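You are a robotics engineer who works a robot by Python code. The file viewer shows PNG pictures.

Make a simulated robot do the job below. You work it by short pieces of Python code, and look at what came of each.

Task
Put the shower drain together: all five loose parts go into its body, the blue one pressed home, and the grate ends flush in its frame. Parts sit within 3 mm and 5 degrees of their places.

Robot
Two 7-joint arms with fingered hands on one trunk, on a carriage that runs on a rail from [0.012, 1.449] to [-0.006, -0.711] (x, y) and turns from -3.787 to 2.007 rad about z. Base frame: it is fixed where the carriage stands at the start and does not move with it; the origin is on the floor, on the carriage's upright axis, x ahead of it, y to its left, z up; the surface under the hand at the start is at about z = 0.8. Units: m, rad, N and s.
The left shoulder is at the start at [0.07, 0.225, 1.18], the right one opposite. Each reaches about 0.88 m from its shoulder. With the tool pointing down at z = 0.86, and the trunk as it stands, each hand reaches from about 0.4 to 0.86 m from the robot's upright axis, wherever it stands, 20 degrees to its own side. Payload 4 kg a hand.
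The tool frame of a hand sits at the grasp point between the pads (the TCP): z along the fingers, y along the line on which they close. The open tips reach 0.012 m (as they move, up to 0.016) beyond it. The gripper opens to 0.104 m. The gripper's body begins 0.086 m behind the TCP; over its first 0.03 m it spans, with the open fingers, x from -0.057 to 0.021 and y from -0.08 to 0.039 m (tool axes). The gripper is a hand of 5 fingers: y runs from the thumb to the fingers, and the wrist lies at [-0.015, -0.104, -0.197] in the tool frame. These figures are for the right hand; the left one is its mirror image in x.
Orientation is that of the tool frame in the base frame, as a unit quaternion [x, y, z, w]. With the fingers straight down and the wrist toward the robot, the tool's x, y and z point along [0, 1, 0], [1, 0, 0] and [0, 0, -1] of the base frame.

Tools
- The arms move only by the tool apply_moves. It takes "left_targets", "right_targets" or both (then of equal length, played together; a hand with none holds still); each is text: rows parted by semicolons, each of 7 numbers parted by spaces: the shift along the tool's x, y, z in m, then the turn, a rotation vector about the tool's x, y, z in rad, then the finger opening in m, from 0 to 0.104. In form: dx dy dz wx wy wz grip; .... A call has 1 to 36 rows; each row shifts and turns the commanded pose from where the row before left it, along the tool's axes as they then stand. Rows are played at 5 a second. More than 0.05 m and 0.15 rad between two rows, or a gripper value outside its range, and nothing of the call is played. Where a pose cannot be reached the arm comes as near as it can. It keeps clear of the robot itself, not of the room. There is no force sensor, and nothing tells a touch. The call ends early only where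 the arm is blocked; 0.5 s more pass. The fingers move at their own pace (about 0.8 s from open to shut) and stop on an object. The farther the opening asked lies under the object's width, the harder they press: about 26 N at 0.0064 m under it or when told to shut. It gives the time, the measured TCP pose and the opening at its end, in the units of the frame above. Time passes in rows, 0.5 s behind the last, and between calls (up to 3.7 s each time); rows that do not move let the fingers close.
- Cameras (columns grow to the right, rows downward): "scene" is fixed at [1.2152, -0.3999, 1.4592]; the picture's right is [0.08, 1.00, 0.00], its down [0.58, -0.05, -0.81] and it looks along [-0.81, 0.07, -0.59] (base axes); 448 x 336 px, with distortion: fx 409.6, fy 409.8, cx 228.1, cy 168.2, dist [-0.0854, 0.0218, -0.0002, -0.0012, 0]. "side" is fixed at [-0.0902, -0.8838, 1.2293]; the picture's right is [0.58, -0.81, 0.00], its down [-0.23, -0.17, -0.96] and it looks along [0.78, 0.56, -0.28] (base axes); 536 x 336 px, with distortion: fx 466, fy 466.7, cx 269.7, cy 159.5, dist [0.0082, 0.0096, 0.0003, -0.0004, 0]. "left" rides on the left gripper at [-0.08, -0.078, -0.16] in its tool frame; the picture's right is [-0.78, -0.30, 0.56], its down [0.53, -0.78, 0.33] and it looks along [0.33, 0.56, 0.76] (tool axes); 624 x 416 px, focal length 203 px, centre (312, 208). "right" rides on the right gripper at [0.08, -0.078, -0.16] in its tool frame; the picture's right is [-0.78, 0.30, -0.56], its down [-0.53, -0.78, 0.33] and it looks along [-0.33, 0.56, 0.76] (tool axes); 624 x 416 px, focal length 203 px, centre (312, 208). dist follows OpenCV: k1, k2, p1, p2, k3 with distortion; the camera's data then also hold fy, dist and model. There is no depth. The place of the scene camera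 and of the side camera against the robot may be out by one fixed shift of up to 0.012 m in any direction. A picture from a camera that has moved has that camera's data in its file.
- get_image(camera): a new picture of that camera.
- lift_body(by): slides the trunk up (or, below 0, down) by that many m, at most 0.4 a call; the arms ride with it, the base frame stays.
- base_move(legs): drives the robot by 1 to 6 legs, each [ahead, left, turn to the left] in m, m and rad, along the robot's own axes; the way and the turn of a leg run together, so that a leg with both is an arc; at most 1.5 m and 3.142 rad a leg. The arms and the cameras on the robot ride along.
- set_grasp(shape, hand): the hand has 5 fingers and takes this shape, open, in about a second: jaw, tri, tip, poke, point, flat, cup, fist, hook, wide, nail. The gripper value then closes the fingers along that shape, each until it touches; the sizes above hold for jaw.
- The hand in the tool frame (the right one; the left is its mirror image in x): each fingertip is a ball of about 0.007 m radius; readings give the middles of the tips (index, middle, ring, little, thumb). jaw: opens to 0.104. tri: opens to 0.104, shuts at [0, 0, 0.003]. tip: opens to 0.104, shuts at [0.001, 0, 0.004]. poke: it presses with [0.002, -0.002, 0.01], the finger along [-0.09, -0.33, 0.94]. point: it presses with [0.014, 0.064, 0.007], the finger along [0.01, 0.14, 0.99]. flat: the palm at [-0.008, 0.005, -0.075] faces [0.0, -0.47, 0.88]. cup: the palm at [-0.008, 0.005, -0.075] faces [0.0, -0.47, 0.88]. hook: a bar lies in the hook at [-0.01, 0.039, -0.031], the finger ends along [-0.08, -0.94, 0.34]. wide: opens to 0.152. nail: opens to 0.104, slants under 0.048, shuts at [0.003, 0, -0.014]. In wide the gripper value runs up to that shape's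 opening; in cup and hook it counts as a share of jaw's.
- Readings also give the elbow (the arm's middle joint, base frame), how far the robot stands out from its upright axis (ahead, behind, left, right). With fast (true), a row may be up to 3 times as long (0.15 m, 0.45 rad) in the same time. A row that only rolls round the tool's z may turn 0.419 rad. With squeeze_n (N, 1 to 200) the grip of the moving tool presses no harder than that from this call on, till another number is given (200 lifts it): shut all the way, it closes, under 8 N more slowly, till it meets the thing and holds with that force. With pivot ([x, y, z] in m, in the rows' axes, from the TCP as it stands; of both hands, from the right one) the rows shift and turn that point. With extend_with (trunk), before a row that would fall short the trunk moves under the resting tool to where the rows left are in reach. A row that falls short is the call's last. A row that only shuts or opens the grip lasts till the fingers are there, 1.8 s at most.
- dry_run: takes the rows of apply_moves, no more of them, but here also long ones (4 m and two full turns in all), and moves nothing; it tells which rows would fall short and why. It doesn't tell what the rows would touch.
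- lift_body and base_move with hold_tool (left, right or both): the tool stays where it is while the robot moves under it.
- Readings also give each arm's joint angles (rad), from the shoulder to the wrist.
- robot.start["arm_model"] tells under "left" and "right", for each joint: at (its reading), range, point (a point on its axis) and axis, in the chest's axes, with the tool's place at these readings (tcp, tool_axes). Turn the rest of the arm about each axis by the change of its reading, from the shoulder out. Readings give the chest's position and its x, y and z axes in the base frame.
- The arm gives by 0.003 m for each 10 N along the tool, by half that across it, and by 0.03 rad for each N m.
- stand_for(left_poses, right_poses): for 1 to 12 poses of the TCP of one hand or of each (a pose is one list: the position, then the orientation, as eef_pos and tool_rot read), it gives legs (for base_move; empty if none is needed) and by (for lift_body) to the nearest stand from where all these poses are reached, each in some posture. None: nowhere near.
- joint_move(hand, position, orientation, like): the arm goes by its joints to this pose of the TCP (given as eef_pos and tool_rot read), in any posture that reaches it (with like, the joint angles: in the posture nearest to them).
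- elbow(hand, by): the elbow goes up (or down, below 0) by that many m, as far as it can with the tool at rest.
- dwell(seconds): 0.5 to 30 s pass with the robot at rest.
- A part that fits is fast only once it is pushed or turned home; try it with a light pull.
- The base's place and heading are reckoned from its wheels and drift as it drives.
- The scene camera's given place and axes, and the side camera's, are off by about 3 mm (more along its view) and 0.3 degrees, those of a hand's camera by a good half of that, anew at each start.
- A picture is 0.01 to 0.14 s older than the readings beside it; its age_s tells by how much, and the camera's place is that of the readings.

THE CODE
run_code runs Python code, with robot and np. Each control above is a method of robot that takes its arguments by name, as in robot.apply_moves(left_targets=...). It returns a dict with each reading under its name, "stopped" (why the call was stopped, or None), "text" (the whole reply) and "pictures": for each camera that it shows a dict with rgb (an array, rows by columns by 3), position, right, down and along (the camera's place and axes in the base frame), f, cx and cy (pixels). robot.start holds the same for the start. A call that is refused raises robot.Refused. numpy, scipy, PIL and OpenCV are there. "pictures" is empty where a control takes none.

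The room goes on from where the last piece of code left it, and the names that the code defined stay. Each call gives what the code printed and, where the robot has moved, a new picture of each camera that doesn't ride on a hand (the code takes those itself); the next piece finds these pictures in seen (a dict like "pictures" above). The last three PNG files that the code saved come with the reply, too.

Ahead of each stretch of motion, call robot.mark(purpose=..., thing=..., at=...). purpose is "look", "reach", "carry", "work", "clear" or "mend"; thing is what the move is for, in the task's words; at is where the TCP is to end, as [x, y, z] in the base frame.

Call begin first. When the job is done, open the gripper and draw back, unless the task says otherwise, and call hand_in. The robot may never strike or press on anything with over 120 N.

Request:
begin()

```text
The code runs in /workdir/runs/start0.
time_s: 0.0
left_eef_pos: [0.6183, -0.1004, 1.1258]
left_tool_rot: [0.706, 0.708, 0.0, 0.0]
left_gripper_width: 0.1039
left_shape: jaw
left_fingertips: [[-0.0064, 0.0582, 0.0037], [0.0112, 0.0583, 0.0035], [0.0277, 0.06, 0.0002], [0.0432, 0.0572, -0.0199], [0.0002, -0.0589, 0.002]]
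left_joint angles: [1.454, -0.133, -0.916, 1.25, 0.569, -1.843, 0.96]
left_elbow: [0.4023, 0.1625, 1.1504]
right_eef_pos: [0.4329, -0.4515, 1.1866]
right_tool_rot: [0.707, 0.708, 0.0, 0.001]
right_gripper_width: 0.1037
right_shape: jaw
right_fingertips: [[0.0053, 0.0586, 0.0031], [-0.011, 0.059, 0.0033], [-0.0275, 0.0585, -0.0002], [-0.0436, 0.0564, -0.0186], [0.0001, -0.0591, 0.0015]]
right_joint angles: [0.223, 1.592, 0.431, 1.937, 1.592, -1.571, 0.375]
right_elbow: [0.0821, -0.5646, 1.2016]
trunk travel left (down, up): [-0.675, 0.265]
robot x, y, heading: [-0.0036, 0.0036, -0.003]
stands out: [0.693, 0.228, 1.67, 0.932]
chest position: [-0.0003, 0.0015, 1.1805]
chest axes: [[1.0, 0.0, 0.0], [0.0, 1.0, 0.0], [0.0, 0.0, 1.0]]
at 0 s; pictures: scene, side
```

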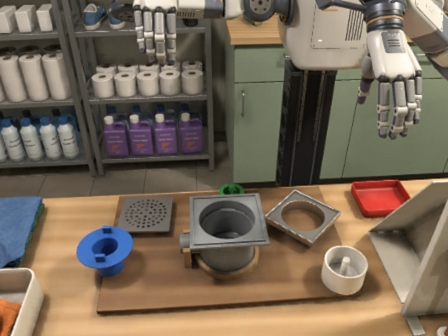

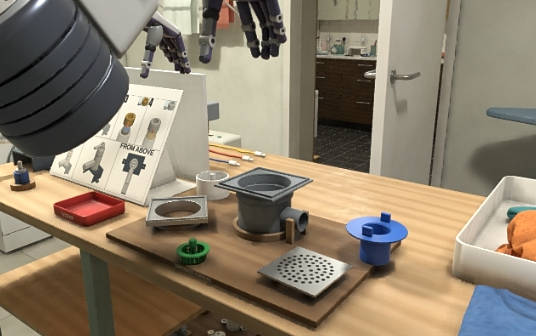

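```python
from PIL import Image
import cv2, json
print(robot.start.keys())
print(robot.start['arm_model'])
P={}
for c in ['scene','side','left','right']:
    r=robot.get_image(camera=c)
    p=r['pictures'][c]
    P[c]=p
    print(c,{k:v for k,v in p.items() if k!='rgb'})
def up(img,box,s,name):
    x0,y0,x1,y1=box
    im=Image.fromarray(img).crop(box).resize(((x1-x0)*s,(y1-y0)*s),Image.BICUBIC)
    im.save(name)
up(P['scene']['rgb'],(60,160,400,330),4,'a.png')
Image.fromarray(P['left']['rgb']).resize((1248,832),Image.BICUBIC).save('b.png')
Image.fromarray(P['right']['rgb']).resize((1248,832),Image.BICUBIC).save('c.png')
```

```text
dict_keys(['stopped', 'text', 'time_s', 'left_eef_pos', 'left_tool_rot', 'left_gripper_width', 'left_shape', 'left_fingertips', 'left_joint angles', 'left_elbow', 'right_eef_pos', 'right_tool_rot', 'right_gripper_width', 'right_shape', 'right_fingertips', 'right_joint angles', 'right_elbow', 'trunk travel left (down, up)', 'robot x, y, heading', 'stands out', 'chest position', 'chest axes', 'pictures', 'arm_model'])
{'left': {'at': [1.45403, -0.13299, -0.91717, 1.24878, 0.56828, -1.84359, 0.95923], 'range': [[-1.15192, 2.96706], [-0.40143, 2.56563], [-2.56563, 2.56563], [0.03491, 2.51327], [-2.86234, 2.86234], [-2.00713, 2.00713], [-3.00197, 3.00197]], 'point': [[0.07, 0.155, 0.0], [0.07, 0.225, 0.0], [0.1704, 0.2115, -0.0118], [0.404, 0.1641, -0.0269], [0.4515, 0.0859, 0.0231], [0.5123, -0.0857, 0.1424], [0.5454, -0.0857, 0.0984]], 'axis': [[0.0, -1.0, 0.0], [0.1165, 0.0, 0.9932], [-0.9844, 0.1327, 0.1154], [-0.1726, -0.6027, -0.7791], [-0.2794, 0.7884, -0.548], [-0.6538, -0.5742, -0.4928], [-0.6019, 0.0001, 0.7986]], 'slides': [False, False, False, False, False, False, False], 'tcp': [0.6168, -0.1007, -0.0549], 'tool_axes': [[0.0, 1.0, -0.0001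], [1.0, 0.0, 0.0001], [0.0001, -0.0001, -1.0]]}, 'right': {'at': [0.22288, 1.59191, 0.43022, 1.93697, 1.59157, -1.57062, 0.3749], 'range': [[-1.15192, 2.96706], [-0.40143, 2.56563], [-2.56563, 2.56563], [0.03491, 2.51327], [-2.86234, 2.86234], [-2.00713, 2.00713], [-3.00197, 3.00197]], 'point': [[0.07, -0.155, 0.0], [0.07, -0.225, 0.0], [0.0695, -0.327, 0.0021], [0.0843, -0.5648, 0.0192], [0.166, -0.5459, 0.0813], [0.3277, -0.4662, 0.2031], [0.3608, -0.4661, 0.1592]], 'axis': [[0.0, -1.0, 0.0], [-0.9753, 0.0, -0.2211], [-0.0047, -0.9998, 0.0207], [-0.6077, 0.0193, 0.794], [0.7432, 0.3663, 0.5599], [0.2926, -0.9305, 0.2204], [0.6019, 0.0001, -0.7986]], 'slides': [False, False, False, False, False, False, False], 'tcp': [0.4321, -0.4511, 0.0058], 'tool_axes': [[-0.0001, 1.0, 0.0], [1.0, 0.0001, 0.0], [0.0, 0.0, -1.0]]}}
scene {'position': array([ 1.2152, -0.3999,  1.4592]), 'right': array([0.0843, 0.9964, 0.    ]), 'down': array([ 0.5844, -0.0494, -0.81  ]), 'along': array([-0.8071,  0.0683, -0.5865]), 'f': 409.6, 'cx': 228.1, 'cy': 168.2, 'fy': 409.8, 'dist': array([-0.0854,  0.0218, -0.0002, -0.0012,  0.    ]), 'model': 'radial', 'age_s': 0.117}
side {'position': array([-0.0902, -0.8838,  1.2293]), 'right': array([ 0.5835, -0.8121,  0.    ]), 'down': array([-0.2307, -0.1658, -0.9588]), 'along': array([ 0.7786,  0.5595, -0.2841]), 'f': 466.0, 'cx': 269.7, 'cy': 159.5, 'fy': 466.7, 'dist': array([ 0.0082,  0.0096,  0.0003, -0.0004,  0.    ]), 'model': 'radial', 'age_s': 0.122}
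left {'position': array([ 0.5395, -0.1796,  1.2854]), 'right': array([-0.2948, -0.7771, -0.5561]), 'down': array([-0.7773,  0.5334, -0.3335]), 'along': array([ 0.5557,  0.3339, -0.7613]), 'f': 203.3, 'cx': 312.0, 'cy': 208.0, 'age_s': 0.113}
right {'position': array([ 0.3546, -0.37  ,  1.3454]), 'right': array([ 0.2958, -0.7762,  0.5569]), 'down': array([-0.7777, -0.5342, -0.3315]), 'along': array([ 0.5548, -0.335 , -0.7615]), 'f': 203.3, 'cx': 312.0, 'cy': 208.0, 'age_s': 0.14}
at 0 s; pictures: a.png, b.png, c.png
```

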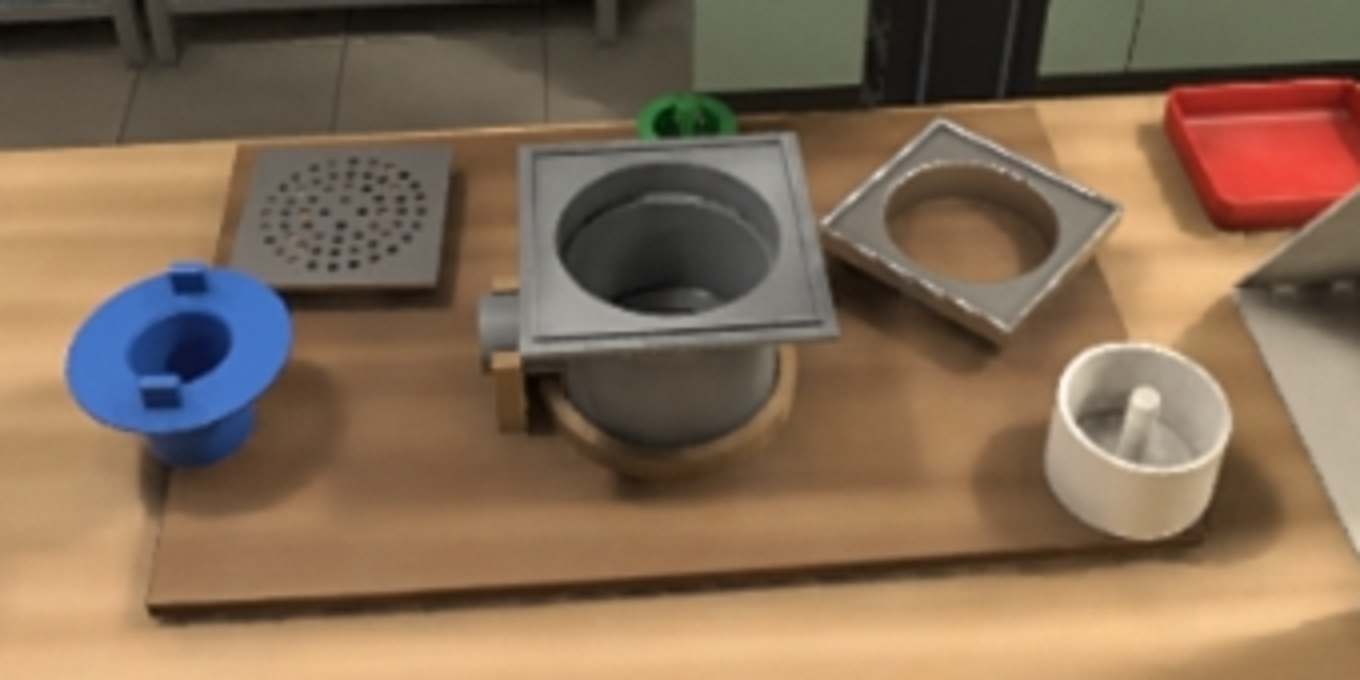

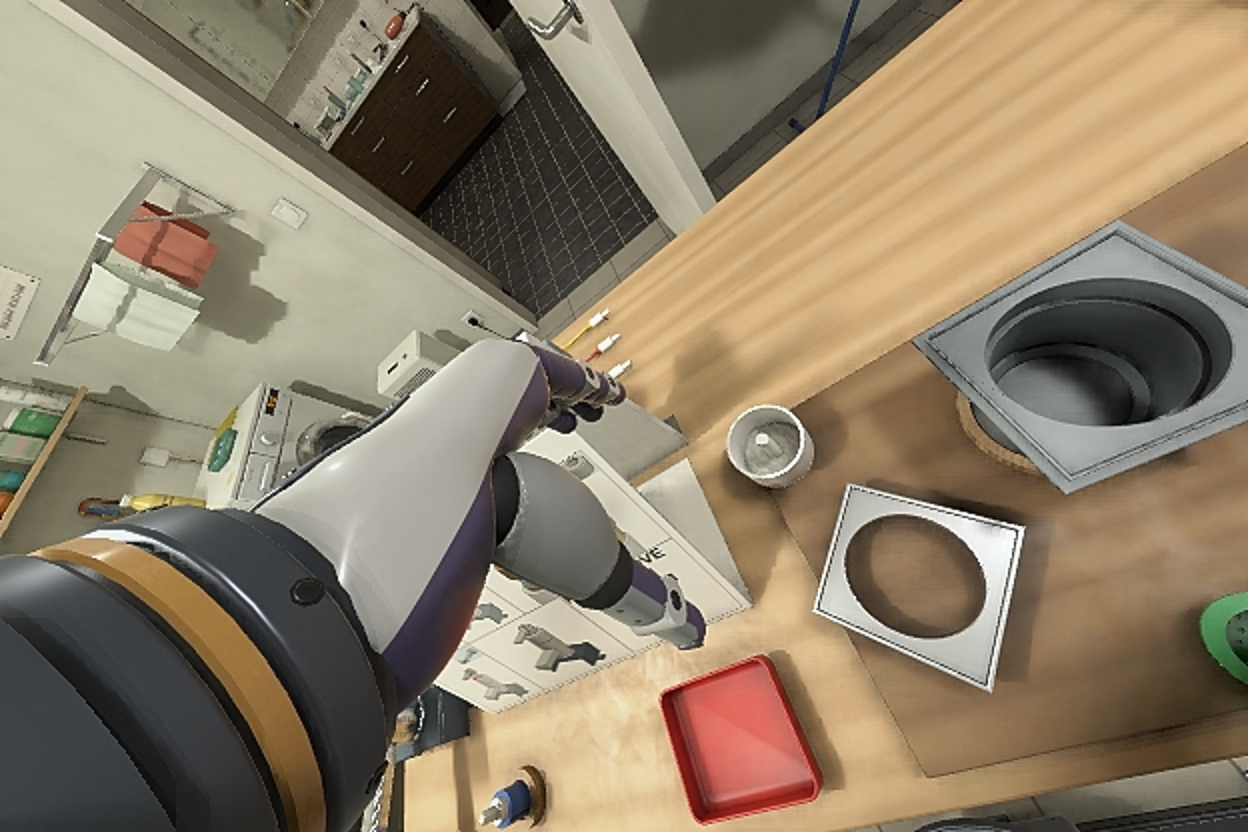

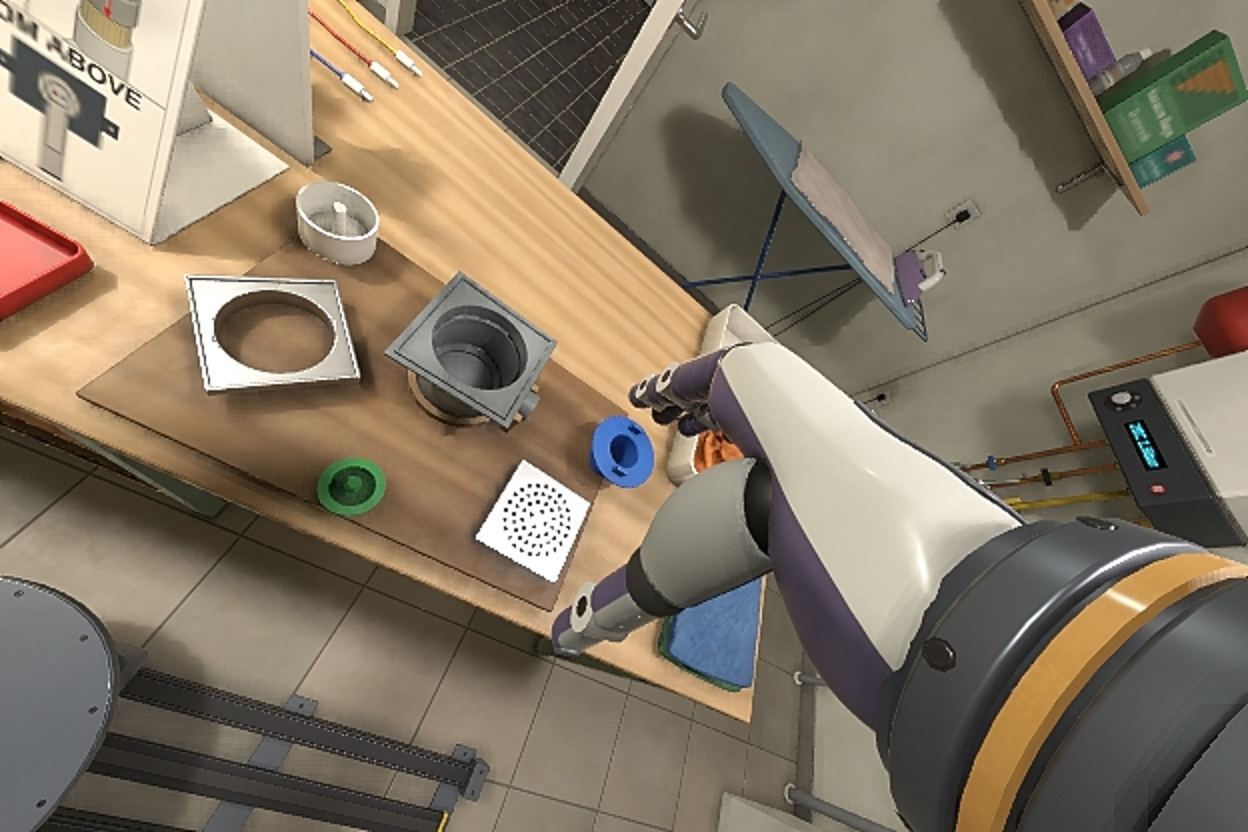

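```python
up(P['side']['rgb'],(130,150,420,320),5,'a.png')
up(P['left']['rgb'],(350,100,624,360),5,'b.png')
up(P['right']['rgb'],(80,80,340,300),5,'c.png')
```

```text
at 0 s; pictures: a.png, b.png, c.png
```

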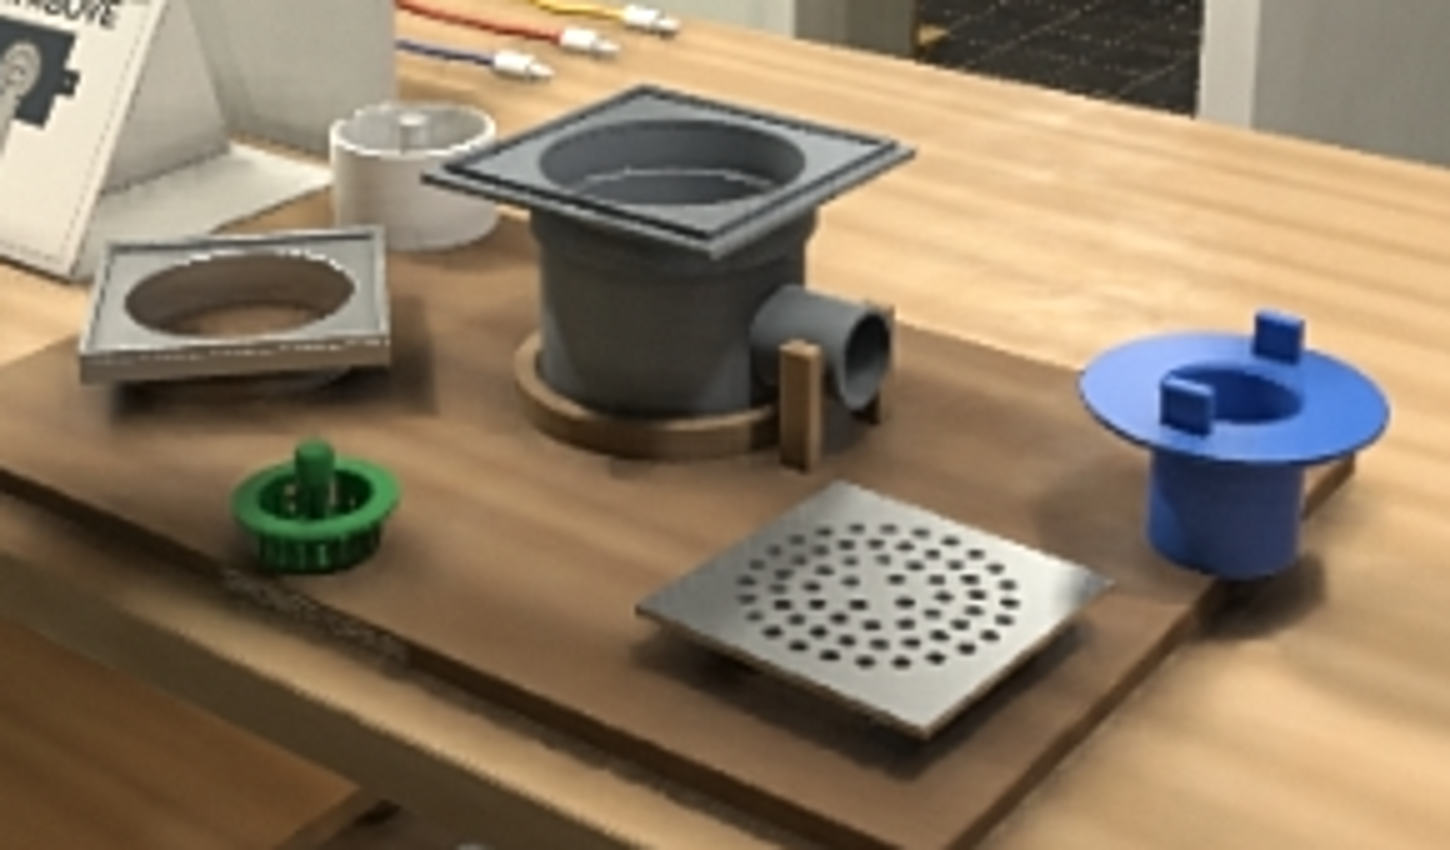

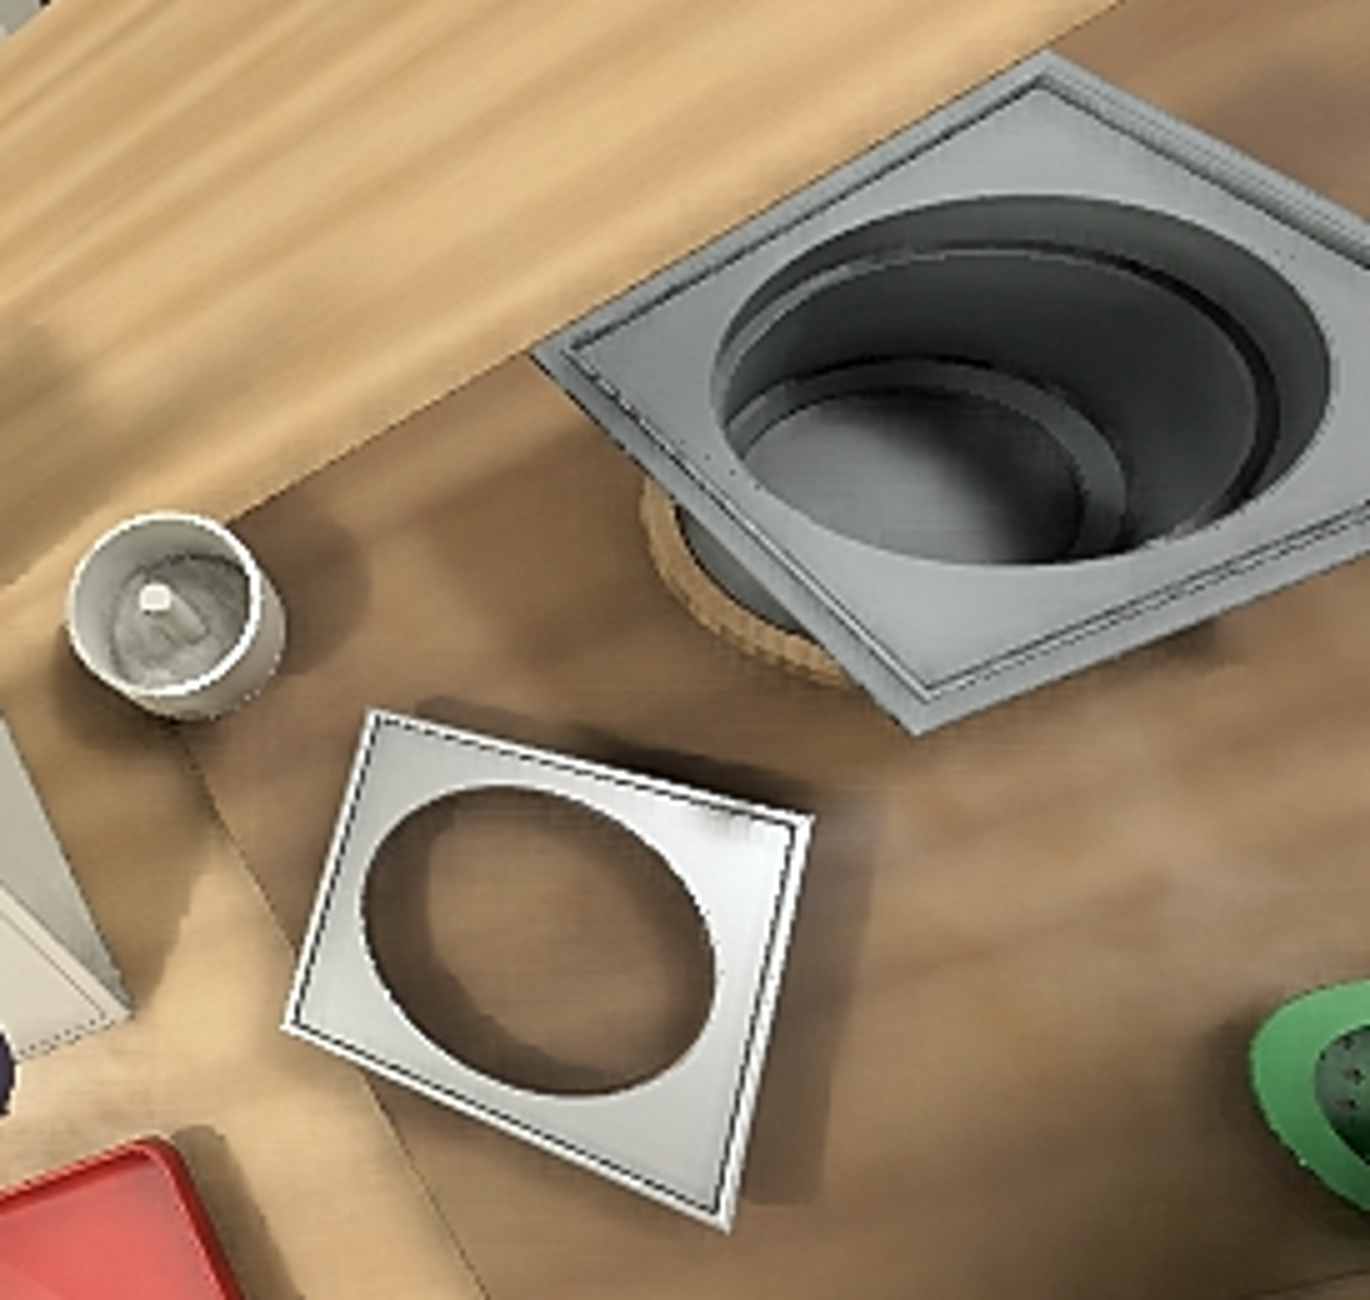

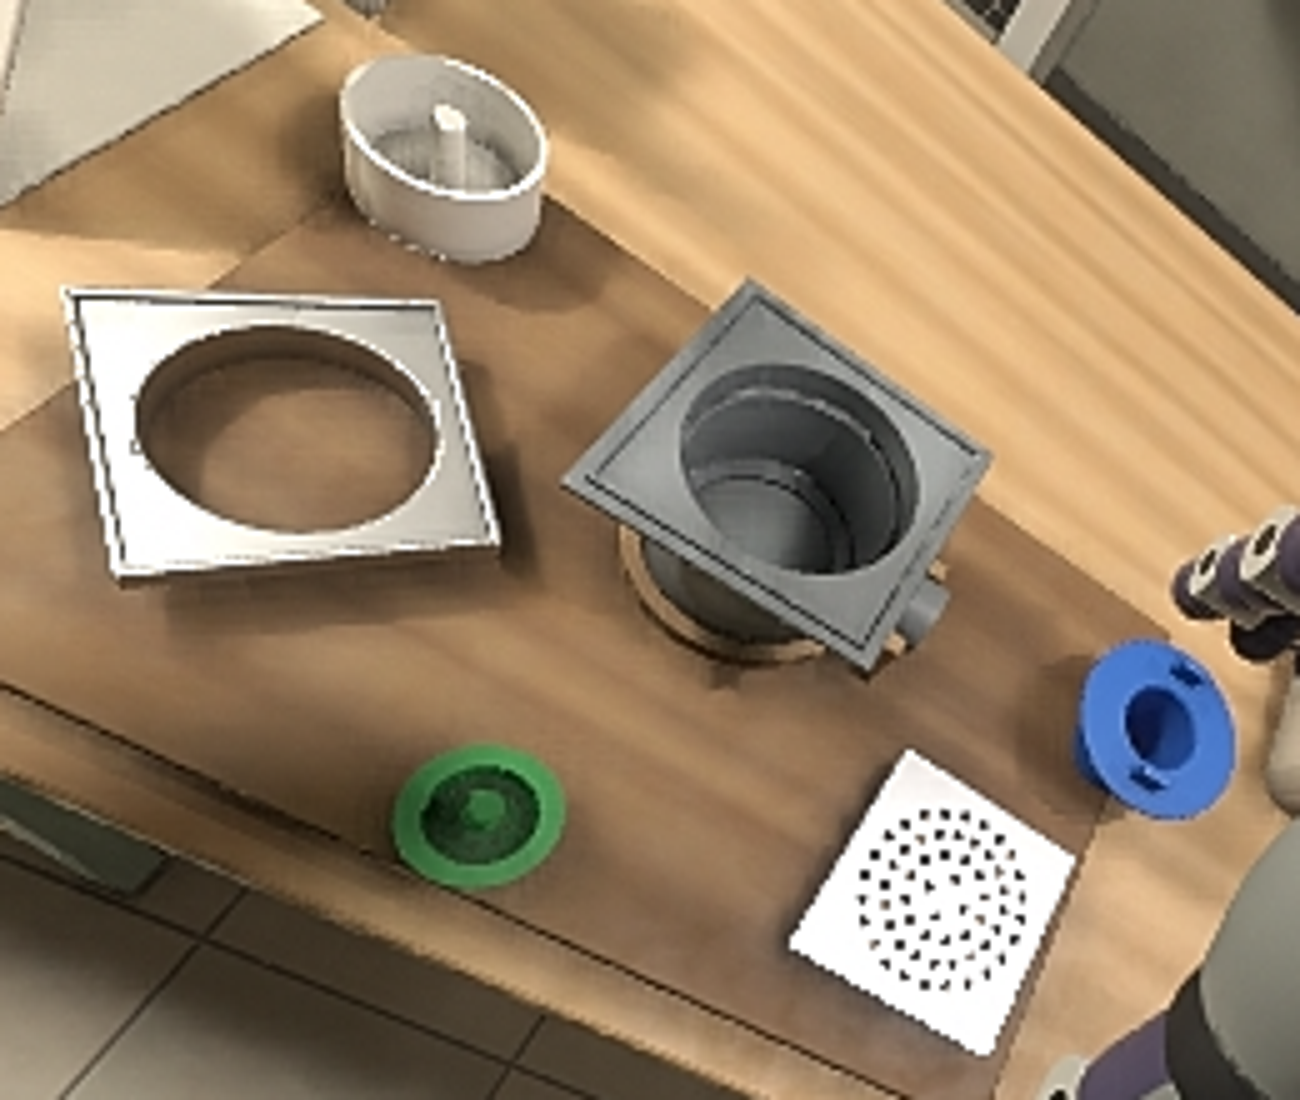

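```python
from scipy.optimize import least_squares
from scipy.spatial.transform import Rotation as Rot
np.set_printoptions(precision=4,suppress=True,linewidth=160)
def camR(p):
    R=np.array([p['right'],p['down'],p['along']],float)
    U,_,Vt=np.linalg.svd(R); return U@Vt
def proj(p,X):
    X=np.atleast_2d(np.asarray(X,float))
    c=(X-p['position'])@camR(p).T
    x=c[:,0]/c[:,2];y=c[:,1]/c[:,2]
    if 'dist' in p and p['dist'] is not None:
        k1,k2,p1,p2,k3=p['dist'];r2=x*x+y*y
        rad=1+k1*r2+k2*r2**2+k3*r2**3
        x,y=x*rad+2*p1*x*y+p2*(r2+2*x*x),y*rad+p1*(r2+2*y*y)+2*p2*x*y
    return np.c_[p['f']*x+p['cx'],p.get('fy',p['f'])*y+p['cy']]
def ray(p,uv):
    K=np.array([[p['f'],0,p['cx']],[0,p.get('fy',p['f']),p['cy']],[0,0,1.]])
    d=p.get('dist',None)
    n=cv2.undistortPoints(np.array(uv,float).reshape(-1,1,2),K,np.array(d) if d is not None else np.zeros(5)).reshape(-1,2)
    v=np.c_[n,np.ones(len(n))]@camR(p)
    return v/np.linalg.norm(v,axis=1,keepdims=True)
def onz(p,uv,z):
    v=ray(p,uv); t=(z-p['position'][2])/v[:,2]
    return p['position']+v*t[:,None]
def tri(obs):
    A=np.zeros((3,3));b=np.zeros(3)
    for p,uv in obs:
        v=ray(p,[uv])[0];M=np.eye(3)-np.outer(v,v);A+=M;b+=M@p['position']
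    X=np.linalg.solve(A,b)
    return X,[np.round(proj(p,X)[0]-uv,1) for p,uv in obs]
def avg(c,n=6):
    ps=[robot.get_image(camera=c)['pictures'][c] for i in range(n)]
    p=dict(ps[-1]);p['rgb']=np.mean([q['rgb'].astype(float) for q in ps],0).round().astype(np.uint8)
    return p
P0={c:avg(c) for c in ['scene','side','left','right']}
# pixel conv: crop coordinate -> pixel (centre convention: pixel i covers i..i+1)
def cv(box,s,u,v,off=0.5): return np.array([box[0]+u/s-off,box[1]+v/s-off])
bs=(60,160);bd=(130,150);bl=(350,100);br=(80,80)
for off in (0.5,0):
  print('off',off)
  S=lambda u,v:(P0['scene'],cv(bs,4,u,v,off));D=lambda u,v:(P0['side'],cv(bd,5,u,v,off));L=lambda u,v:(P0['left'],cv(bl,5,u,v,off));R_=lambda u,v:(P0['right'],cv(br,5,u,v,off))
  pts={'body near-left':[S(795,132),D(422,177),L(917,735),R_(562,484)],
  'body near-right':[S(519,146),D(714,250),R_(871,668)],
  'body far-left':[S(839,333),D(645,85),L(530,352),R_(750,278)],
  'body far-right':[S(523,350),D(915,151),L(1046,50),R_(992,456)],
  'frame near':[S(941,118),D(80,354),L(729,1230),R_(115,576)],
  'frame right':[S(821,224),D(389,342),L(815,816),R_(499,543)],
  'frame far':[S(1005,331),D(383,227),L(370,711),R_(439,300)],
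  'frame left':[S(1123,208),D(105,236),L(282,1029),R_(62,289)],
  'grate nl':[S(452,146),D(636,608),R_(789,943)],
  'grate nr':[S(259,150),D(925,732),R_(988,1056)],
  'grate fl':[S(437,287),D(840,480),R_(909,749)],
  'cup post':[S(1145,398),D(412,120),L(155,598),R_(449,116)],
  'green post':[S(686,100),D(315,447),R_(487,805)],
  }
  for k,o in pts.items():
    print(k,*tri(o))
```

```text
off 0.5
body near-left [ 0.5606 -0.2829  0.917 ] [array([-0.8,  0.1]), array([ 1.7, -0.5]), array([-0.8,  2. ]), array([-1.1, -0.3])]
body near-right [ 0.5601 -0.4254  0.918 ] [array([-0.2, -0.3]), array([ 1.3, -0.3]), array([-1.3,  0. ])]
body far-left [ 0.705  -0.2839  0.9183] [array([-1. , -0.2]), array([ 0.8, -0.2]), array([-0.7,  0.7]), array([-0.8, -0.4])]
body far-right [ 0.7029 -0.4261  0.918 ] [array([-0.9, -0.3]), array([ 1.3, -1. ]), array([-1.4,  2.6]), array([-0.5, -0.2])]
frame near [ 0.4685 -0.1786  0.8456] [array([-0.8, -0. ]), array([ 1.6, -0. ]), array([-1.3,  1.6]), array([-1. , -0.2])]
frame right [ 0.5548 -0.2663  0.8447] [array([-1.6,  0.4]), array([ 1.5, -1. ]), array([-1.8,  2.6]), array([-0.6, -0.1])]
frame far [ 0.6429 -0.1802  0.8462] [array([ 0.3, -0.5]), array([1.2, 0.1]), array([-0.3,  0.5]), array([-0.4,  0.2])]
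frame left [ 0.5563 -0.0921  0.8471] [array([-0.3, -0.7]), array([1.7, 0.9]), array([-0.6,  0.9]), array([-1.2, -0.8])]
grate nl [ 0.4565 -0.4681  0.8345] [array([ 0.2, -0.1]), array([ 1.7, -0.4]), array([-1. ,  0.5])]
grate nr [ 0.4497 -0.5831  0.8345] [array([ 0.2, -0.4]), array([ 2.3, -0.3]), array([-1.2,  0.2])]
grate fl [ 0.5723 -0.4745  0.834 ] [array([-0.3, -0.7]), array([1.7, 0.2]), array([-1.2, -0.4])]
cup post [ 0.7157 -0.1342  0.8708] [array([-0.1, -0.2]), array([ 1.6, -0.4]), array([-0.6,  1. ]), array([-0.7,  0.2])]
green post [ 0.4498 -0.3284  0.855 ] [array([-0.1, -0.1]), array([ 1.5, -0.1]), array([-1.6,  0.2])]
off 0
body near-left [ 0.5607 -0.2832  0.9158] [array([-1.4,  0. ]), array([ 1.3, -0.5]), array([-1.4,  1.5]), array([-1.5, -0.5])]
body near-right [ 0.5604 -0.4259  0.917 ] [array([-0.9, -0.3]), array([ 1.1, -0.2]), array([-1.7, -0.4])]
body far-left [ 0.7053 -0.2843  0.9171] [array([-1.7, -0.1]), array([ 0.6, -0.2]), array([-1.1,  0.3]), array([-1.2, -0.5])]
body far-right [ 0.7029 -0.4267  0.9169] [array([-1.8, -0.3]), array([ 1.1, -0.9]), array([-1.7,  2.3]), array([-1. , -0.4])]
frame near [ 0.4686 -0.1786  0.8443] [array([-1.4, -0.1]), array([1.2, 0.1]), array([-2. ,  0.9]), array([-1.3, -0.4])]
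frame right [ 0.5549 -0.2666  0.8434] [array([-2.2,  0.4]), array([ 1.1, -0.9]), array([-2.3,  2.1]), array([-1. , -0.4])]
frame far [ 0.6431 -0.1803  0.8448] [array([-0.3, -0.4]), array([0.9, 0.1]), array([-0.7, -0. ]), array([-0.8,  0. ])]
frame left [ 0.5565 -0.0921  0.8457] [array([-0.8, -0.7]), array([1.3, 1. ]), array([-1.1,  0.3]), array([-1.4, -1. ])]
grate nl [ 0.4566 -0.4685  0.8335] [array([-0.4, -0.2]), array([ 1.5, -0.3]), array([-1.5,  0. ])]
grate nr [ 0.4496 -0.5836  0.8336] [array([-0.5, -0.6]), array([ 2.1, -0.2]), array([-1.6, -0.2])]
grate fl [ 0.5725 -0.4752  0.833 ] [array([-1. , -0.8]), array([1.5, 0.3]), array([-1.6, -0.7])]
cup post [ 0.716  -0.1343  0.8694] [array([-0.8, -0. ]), array([ 1.2, -0.4]), array([-0.9,  0.5]), array([-1.1,  0.2])]
green post [ 0.4501 -0.3286  0.8537] [array([-0.7, -0.1]), array([1.2, 0. ]), array([-1.9, -0.2])]
at 0 s; pictures: none, as the robot has not moved
```

```python
def up(img,box,s,name,gamma=1.0):
    x0,y0,x1,y1=box
    a=(255*(img/255.)**gamma).astype(np.uint8)
    im=Image.fromarray(a).crop(box).resize(((x1-x0)*s,(y1-y0)*s),Image.LANCZOS)
    im.save(name);return im
up(P0['side']['rgb'],(245,200,420,320),8,'a.png',0.7)
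up(P0['side']['rgb'],(135,160,320,275),8,'b.png',0.7)
up(P0['scene']['rgb'],(70,185,200,290),10,'c.png',0.7)
```

```text
at 0 s; pictures: a.png, b.png, c.png
```

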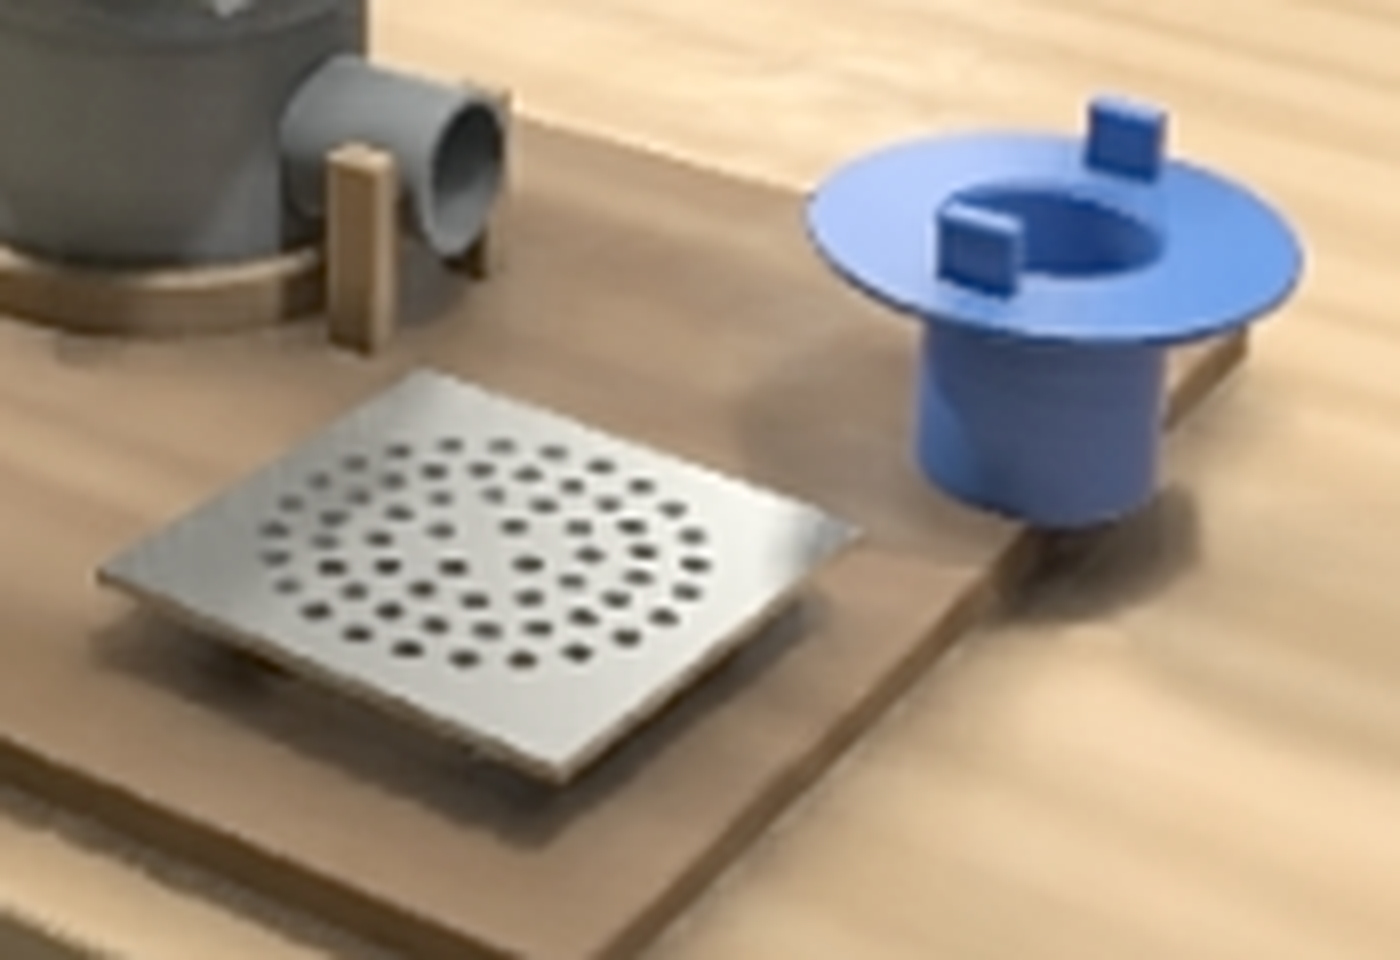

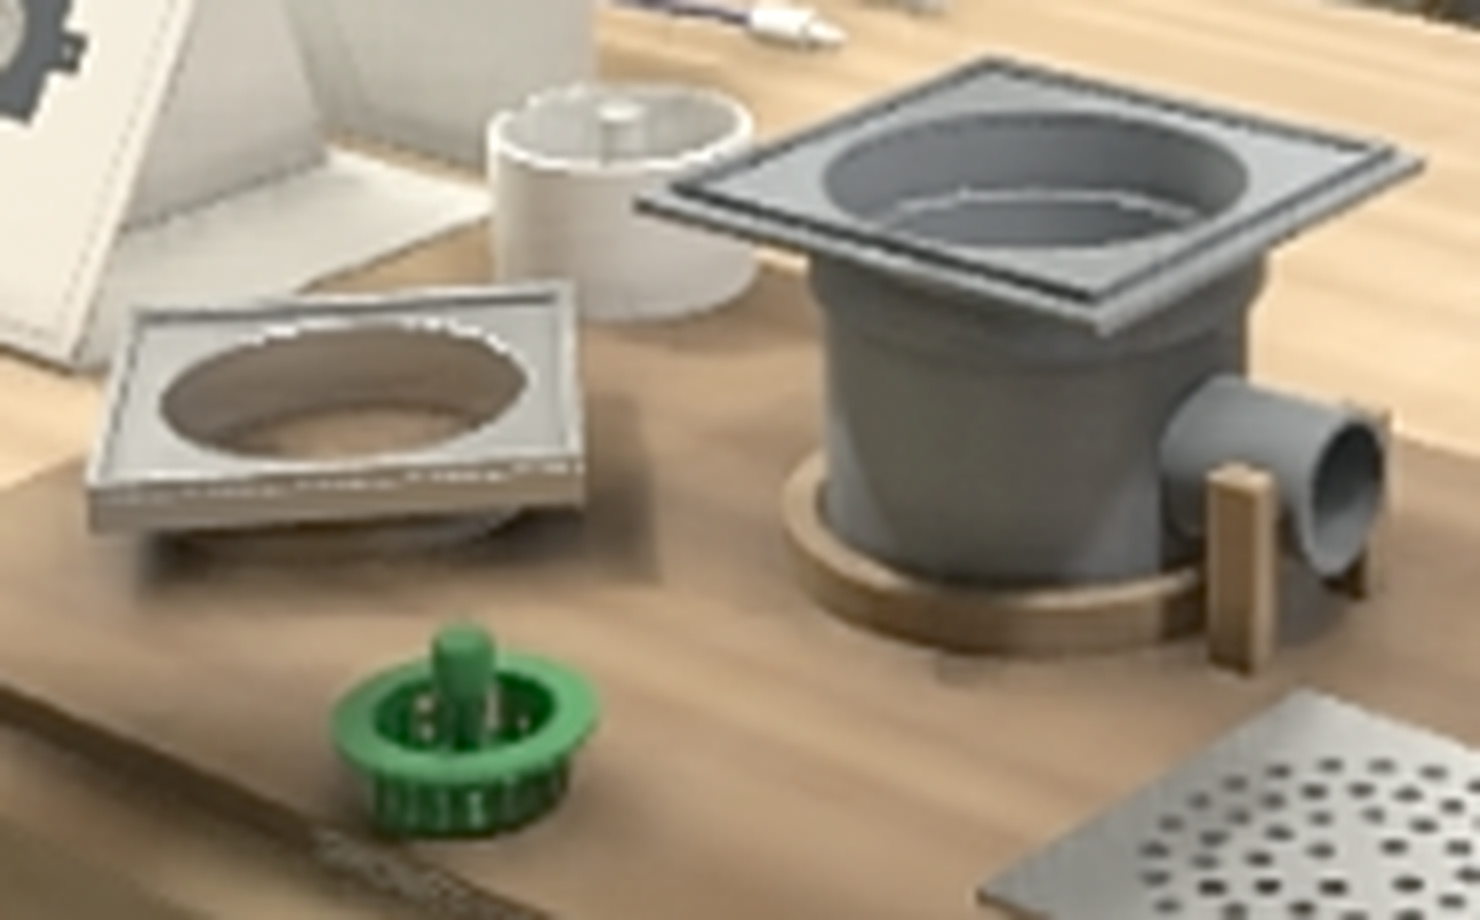

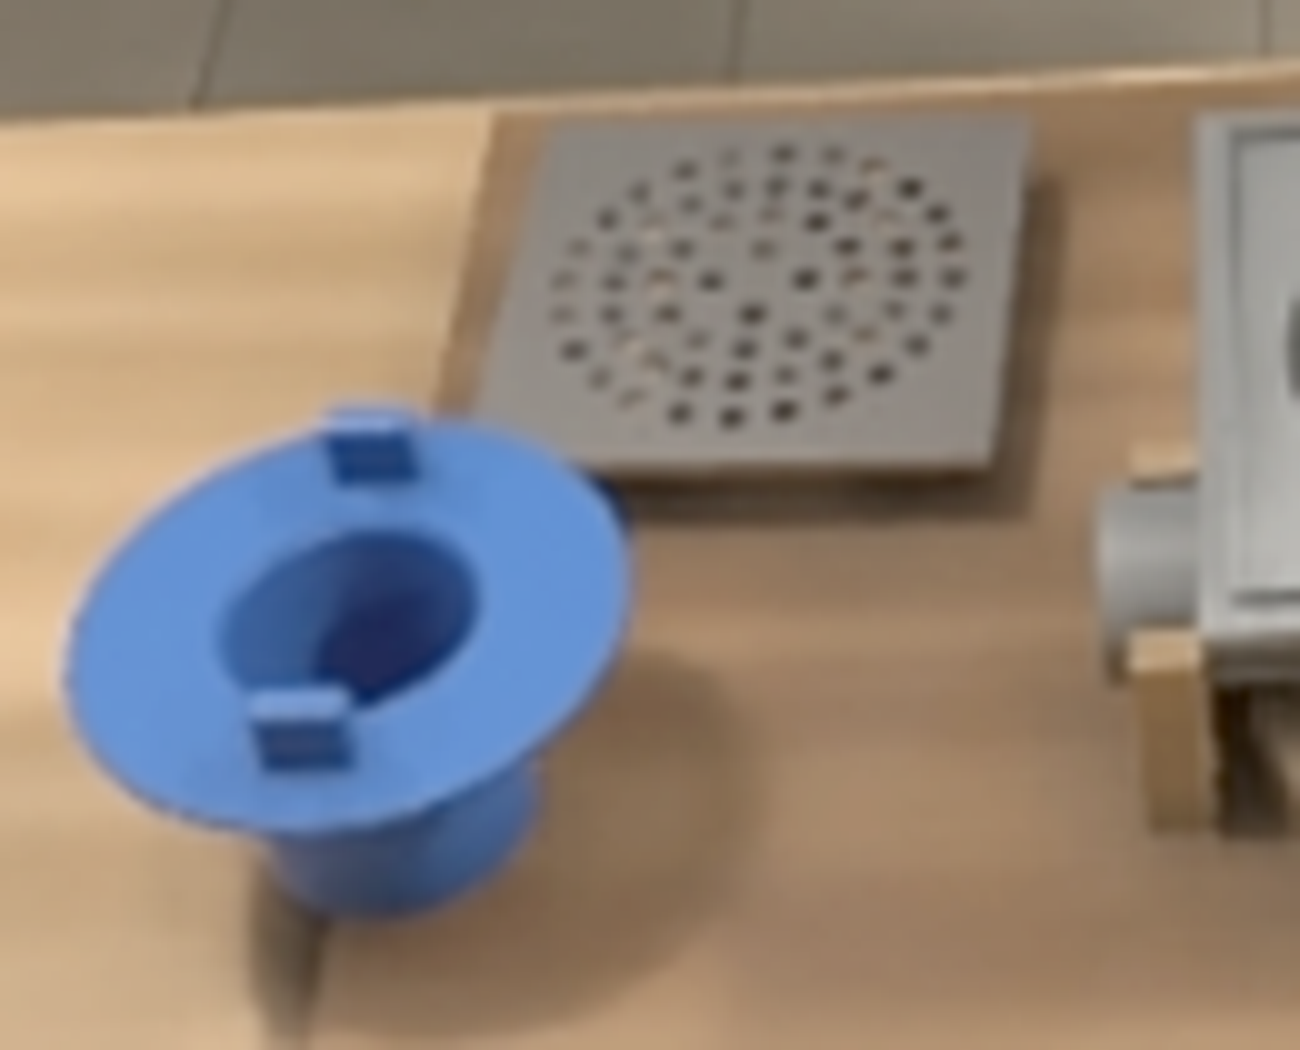

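```python
from scipy.ndimage import map_coordinates, gaussian_filter
# continuous pixel coordinates (pixel i covers i..i+1)
def circ(c,r,z,a0=0,a1=360,n=48):
    a=np.radians(np.linspace(a0,a1,n));return np.c_[c[0]+r*np.cos(a),c[1]+r*np.sin(a),np.full(n,z)]
def sq(c,h,z,yaw,n=12,m=0.0):
    k=np.array([[1,1],[-1,1],[-1,-1],[1,-1],[1,1]])*h
    t=np.linspace(m,1-m,n)[:,None]
    pts=np.vstack([k[i]*(1-t)+k[i+1]*t for i in range(4)])
    cs,sn=np.cos(yaw),np.sin(yaw)
    return np.c_[c[0]+cs*pts[:,0]-sn*pts[:,1],c[1]+sn*pts[:,0]+cs*pts[:,1],np.full(len(pts),z)]
def overlay(p,curves,box,s,name,gamma=0.8,dots=None):
    im=np.array(up(p['rgb'],box,s,name,gamma))
    cols=[(255,0,0),(0,255,0),(255,255,0),(0,255,255),(255,0,255),(255,128,0)]
    for i,cu in enumerate(curves):
        uv=(proj(p,cu)-np.array(box[:2]))*s-0.5
        if len(uv)==1: cv2.circle(im,tuple(int(x) for x in uv[0]),4,cols[i%6],1)
        else: cv2.polylines(im,[np.round(uv*16).astype(np.int32)],False,cols[i%6],1,cv2.LINE_AA,4)
    if dots is not None:
        for d in dots: cv2.circle(im,tuple(int(x) for x in (np.array(d)-box[:2])*s),2,(255,0,255),-1)
    Image.fromarray(im).save(name);return im
def adj(p,d):
    q=dict(p);q['position']=p['position']+d[:3]
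    R=Rot.from_rotvec(d[3:6]).as_matrix()
    for k in('right','down','along'):q[k]=R@p[k]
    return q
cams=['scene','side','left','right']
def cvv(box,s,u,v):return np.array([box[0]+u/s,box[1]+v/s])
S=lambda u,v:('scene',cvv(bs,4,u,v));D=lambda u,v:('side',cvv(bd,5,u,v));L=lambda u,v:('left',cvv(bl,5,u,v));R_=lambda u,v:('right',cvv(br,5,u,v))
pts={'body near-left':[S(795,132),D(422,177),L(917,735),R_(562,484)],
  'body near-right':[S(519,146),D(714,250),R_(871,668)],
  'body far-left':[S(839,333),D(645,88),L(530,352),R_(750,278)],
  'body far-right':[S(523,350),D(915,151),L(1046,50),R_(992,456)],
  'frame near':[S(941,118),D(80,354),L(729,1230),R_(115,576)],
  'frame right':[S(821,224),D(389,342),L(815,816),R_(499,543)],
  'frame far':[S(1005,331),D(383,227),L(370,711),R_(439,300)],
  'frame left':[S(1123,208),D(105,236),L(282,1029),R_(62,289)],
  'grate nl':[S(452,146),D(636,608),R_(789,943)],
  'grate nr':[S(259,150),D(925,732),R_(988,1056)],
  'grate fl':[S(437,287),D(840,480),R_(909,749)],
  'grate fr':[D(1116,581),R_(1076,858)],
  'cup post':[S(1145,398),D(412,120),L(155,598),R_(449,116)],
  'green post':[S(686,100),D(315,447),R_(487,805)],
  'tab near':[S(187,268),D(1187,383),R_(1152,784)],
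  'tab far':[S(159,381),D(1279,316),R_(1192,675)],
  'board fr':[S(147,606),D(1355,455),R_(1170,637)],
  'board nl':[S(1037,106),('left',np.array([927,776])/2),('right',np.array([77,392])/2)],
  'board nr':[S(238,144),('right',np.array([552,608])/2),('side',np.array([316,323.]))],
  }
names=list(pts)
X0=np.array([tri([(P0[c],uv) for c,uv in pts[k]])[0] for k in names])
def unpack(x):
    sh=x[:3];cd={c:x[3+6*i:9+6*i].copy() for i,c in enumerate(cams)}
    cd2={c:cd[c].copy() for c in cams}
    for c in('scene','side'):cd2[c][:3]+=sh
    return sh,cd,cd2,x[27:].reshape(-1,3)
def prior(sh,cd):
    r=[sh/0.006]
    for c in cams:
        k=1 if c in('scene','side') else 0.55
        r+= [cd[c][:3]/(0.0025*k),cd[c][3:]/np.radians(0.25*k)]
    return np.concatenate(r)
def res(x):
    sh,cd,cd2,X=unpack(x);C={c:adj(P0[c],cd2[c]) for c in cams}
    r=[prior(sh,cd)]
    for k,Xk in zip(names,X):
        for c,uv in pts[k]: r.append((proj(C[c],Xk)[0]-uv)/0.5)
    return np.concatenate(r)
s=least_squares(res,np.r_[np.zeros(27),X0.ravel()],loss='soft_l1',x_scale=0.001)
sh,cd,cd2,X=unpack(s.x);C0={c:adj(P0[c],cd2[c]) for c in cams}
print(sh);[print(c,cd[c][:3]*1000,np.degrees(cd[c][3:])) for c in cams]
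for k,Xk in zip(names,X):print(k,Xk,[np.round(proj(C0[c],Xk)[0]-uv,1) for c,uv in pts[k]])
```

```text
[ 0.0005 -0.0074  0.0021]
scene [-0.4367  0.368   0.1878] [ 0.0534 -0.0916 -0.107 ]
side [ 0.5197 -1.3278  0.1636] [-0.0437  0.0054  0.158 ]
left [-0.0601  0.0197 -0.0894] [ 0.0475  0.0045 -0.1163]
right [ 0.0363  0.228  -0.0168] [-0.0316  0.0273  0.0185]
body near-left [ 0.5613 -0.2854  0.9156] [array([-0. ,  0.4]), array([-0.1, -0.2]), array([ 0.1, -0. ]), array([-0.2, -0.1])]
body near-right [ 0.5614 -0.4294  0.9173] [array([-0.1,  0.1]), array([-0.1, -0.1]), array([-0.,  0.])]
body far-left [ 0.7054 -0.2865  0.9164] [array([-0.1,  0.3]), array([-0.8, -0.1]), array([ 0.1, -0.5]), array([-0.3,  0.2])]
body far-right [ 0.7036 -0.4298  0.9168] [array([-0.3,  0.2]), array([-0.2, -0.5]), array([-0. ,  0.2]), array([0.2, 0.1])]
frame near [ 0.4688 -0.1807  0.8443] [array([-0.3, -0. ]), array([-0.1, -0. ]), array([-0.2,  0.1]), array([ 0.1, -0. ])]
frame right [ 0.5551 -0.2694  0.8435] [array([-1.3,  0.4]), array([-0.1, -0.8]), array([-0.3,  0.9]), array([0.4, 0.2])]
frame far [ 0.6435 -0.1821  0.8446] [array([ 1.2, -0.3]), array([-0.4,  0.2]), array([ 0.1, -0.7]), array([0.2, 0.3])]
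frame left [ 0.5565 -0.094   0.845 ] [array([ 0.2, -0.5]), array([0.3, 1.3]), array([ 0.2, -0.2]), array([-0.1, -0.3])]
grate nl [ 0.4575 -0.4721  0.8333] [array([0.2, 0.2]), array([ 0. , -0.1]), array([0.1, 0.3])]
grate nr [ 0.4507 -0.5874  0.8334] [array([ 0.1, -0.2]), array([0.2, 0. ]), array([-0.2, -0.1])]
grate fl [ 0.5739 -0.4785  0.8332] [array([-0.1, -0.3]), array([0.2, 0.2]), array([-0.3, -0.6])]
grate fr [ 0.5658 -0.594   0.8341] [array([ 0.1, -0. ]), array([-0.1,  0. ])]
cup post [ 0.716  -0.1365  0.8694] [array([ 0.5, -0.1]), array([ 0.2, -0.2]), array([ 0., -0.]), array([-0. ,  0.7])]
green post [ 0.4508 -0.3318  0.8539] [array([0.1, 0. ]), array([ 0.1, -0. ]), array([-0. ,  0.1])]
tab near [ 0.6089 -0.5966  0.8902] [array([ 0.2, -0.4]), array([0. , 0.7]), array([ 0.8, -2.1])]
tab far [ 0.684  -0.5989  0.89  ] [array([ 0.1, -0.2]), array([-0.1,  0.6]), array([ 0.8, -1.3])]
board fr [ 0.7506 -0.6095  0.811 ] [array([-0.1, -0.1]), array([0.1, 0. ]), array([-0.4, -0.2])]
board nl [ 0.4267 -0.1061  0.8143] [array([-0.4,  0.2]), array([-0. ,  0.1]), array([-0. , -0.2])]
board nr [ 0.4215 -0.6068  0.8127] [array([0.1, 0.6]), array([-0.2,  1.7]), array([ 0.2, -0.3])]
at 0 s; pictures: none, as the robot has not moved
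```

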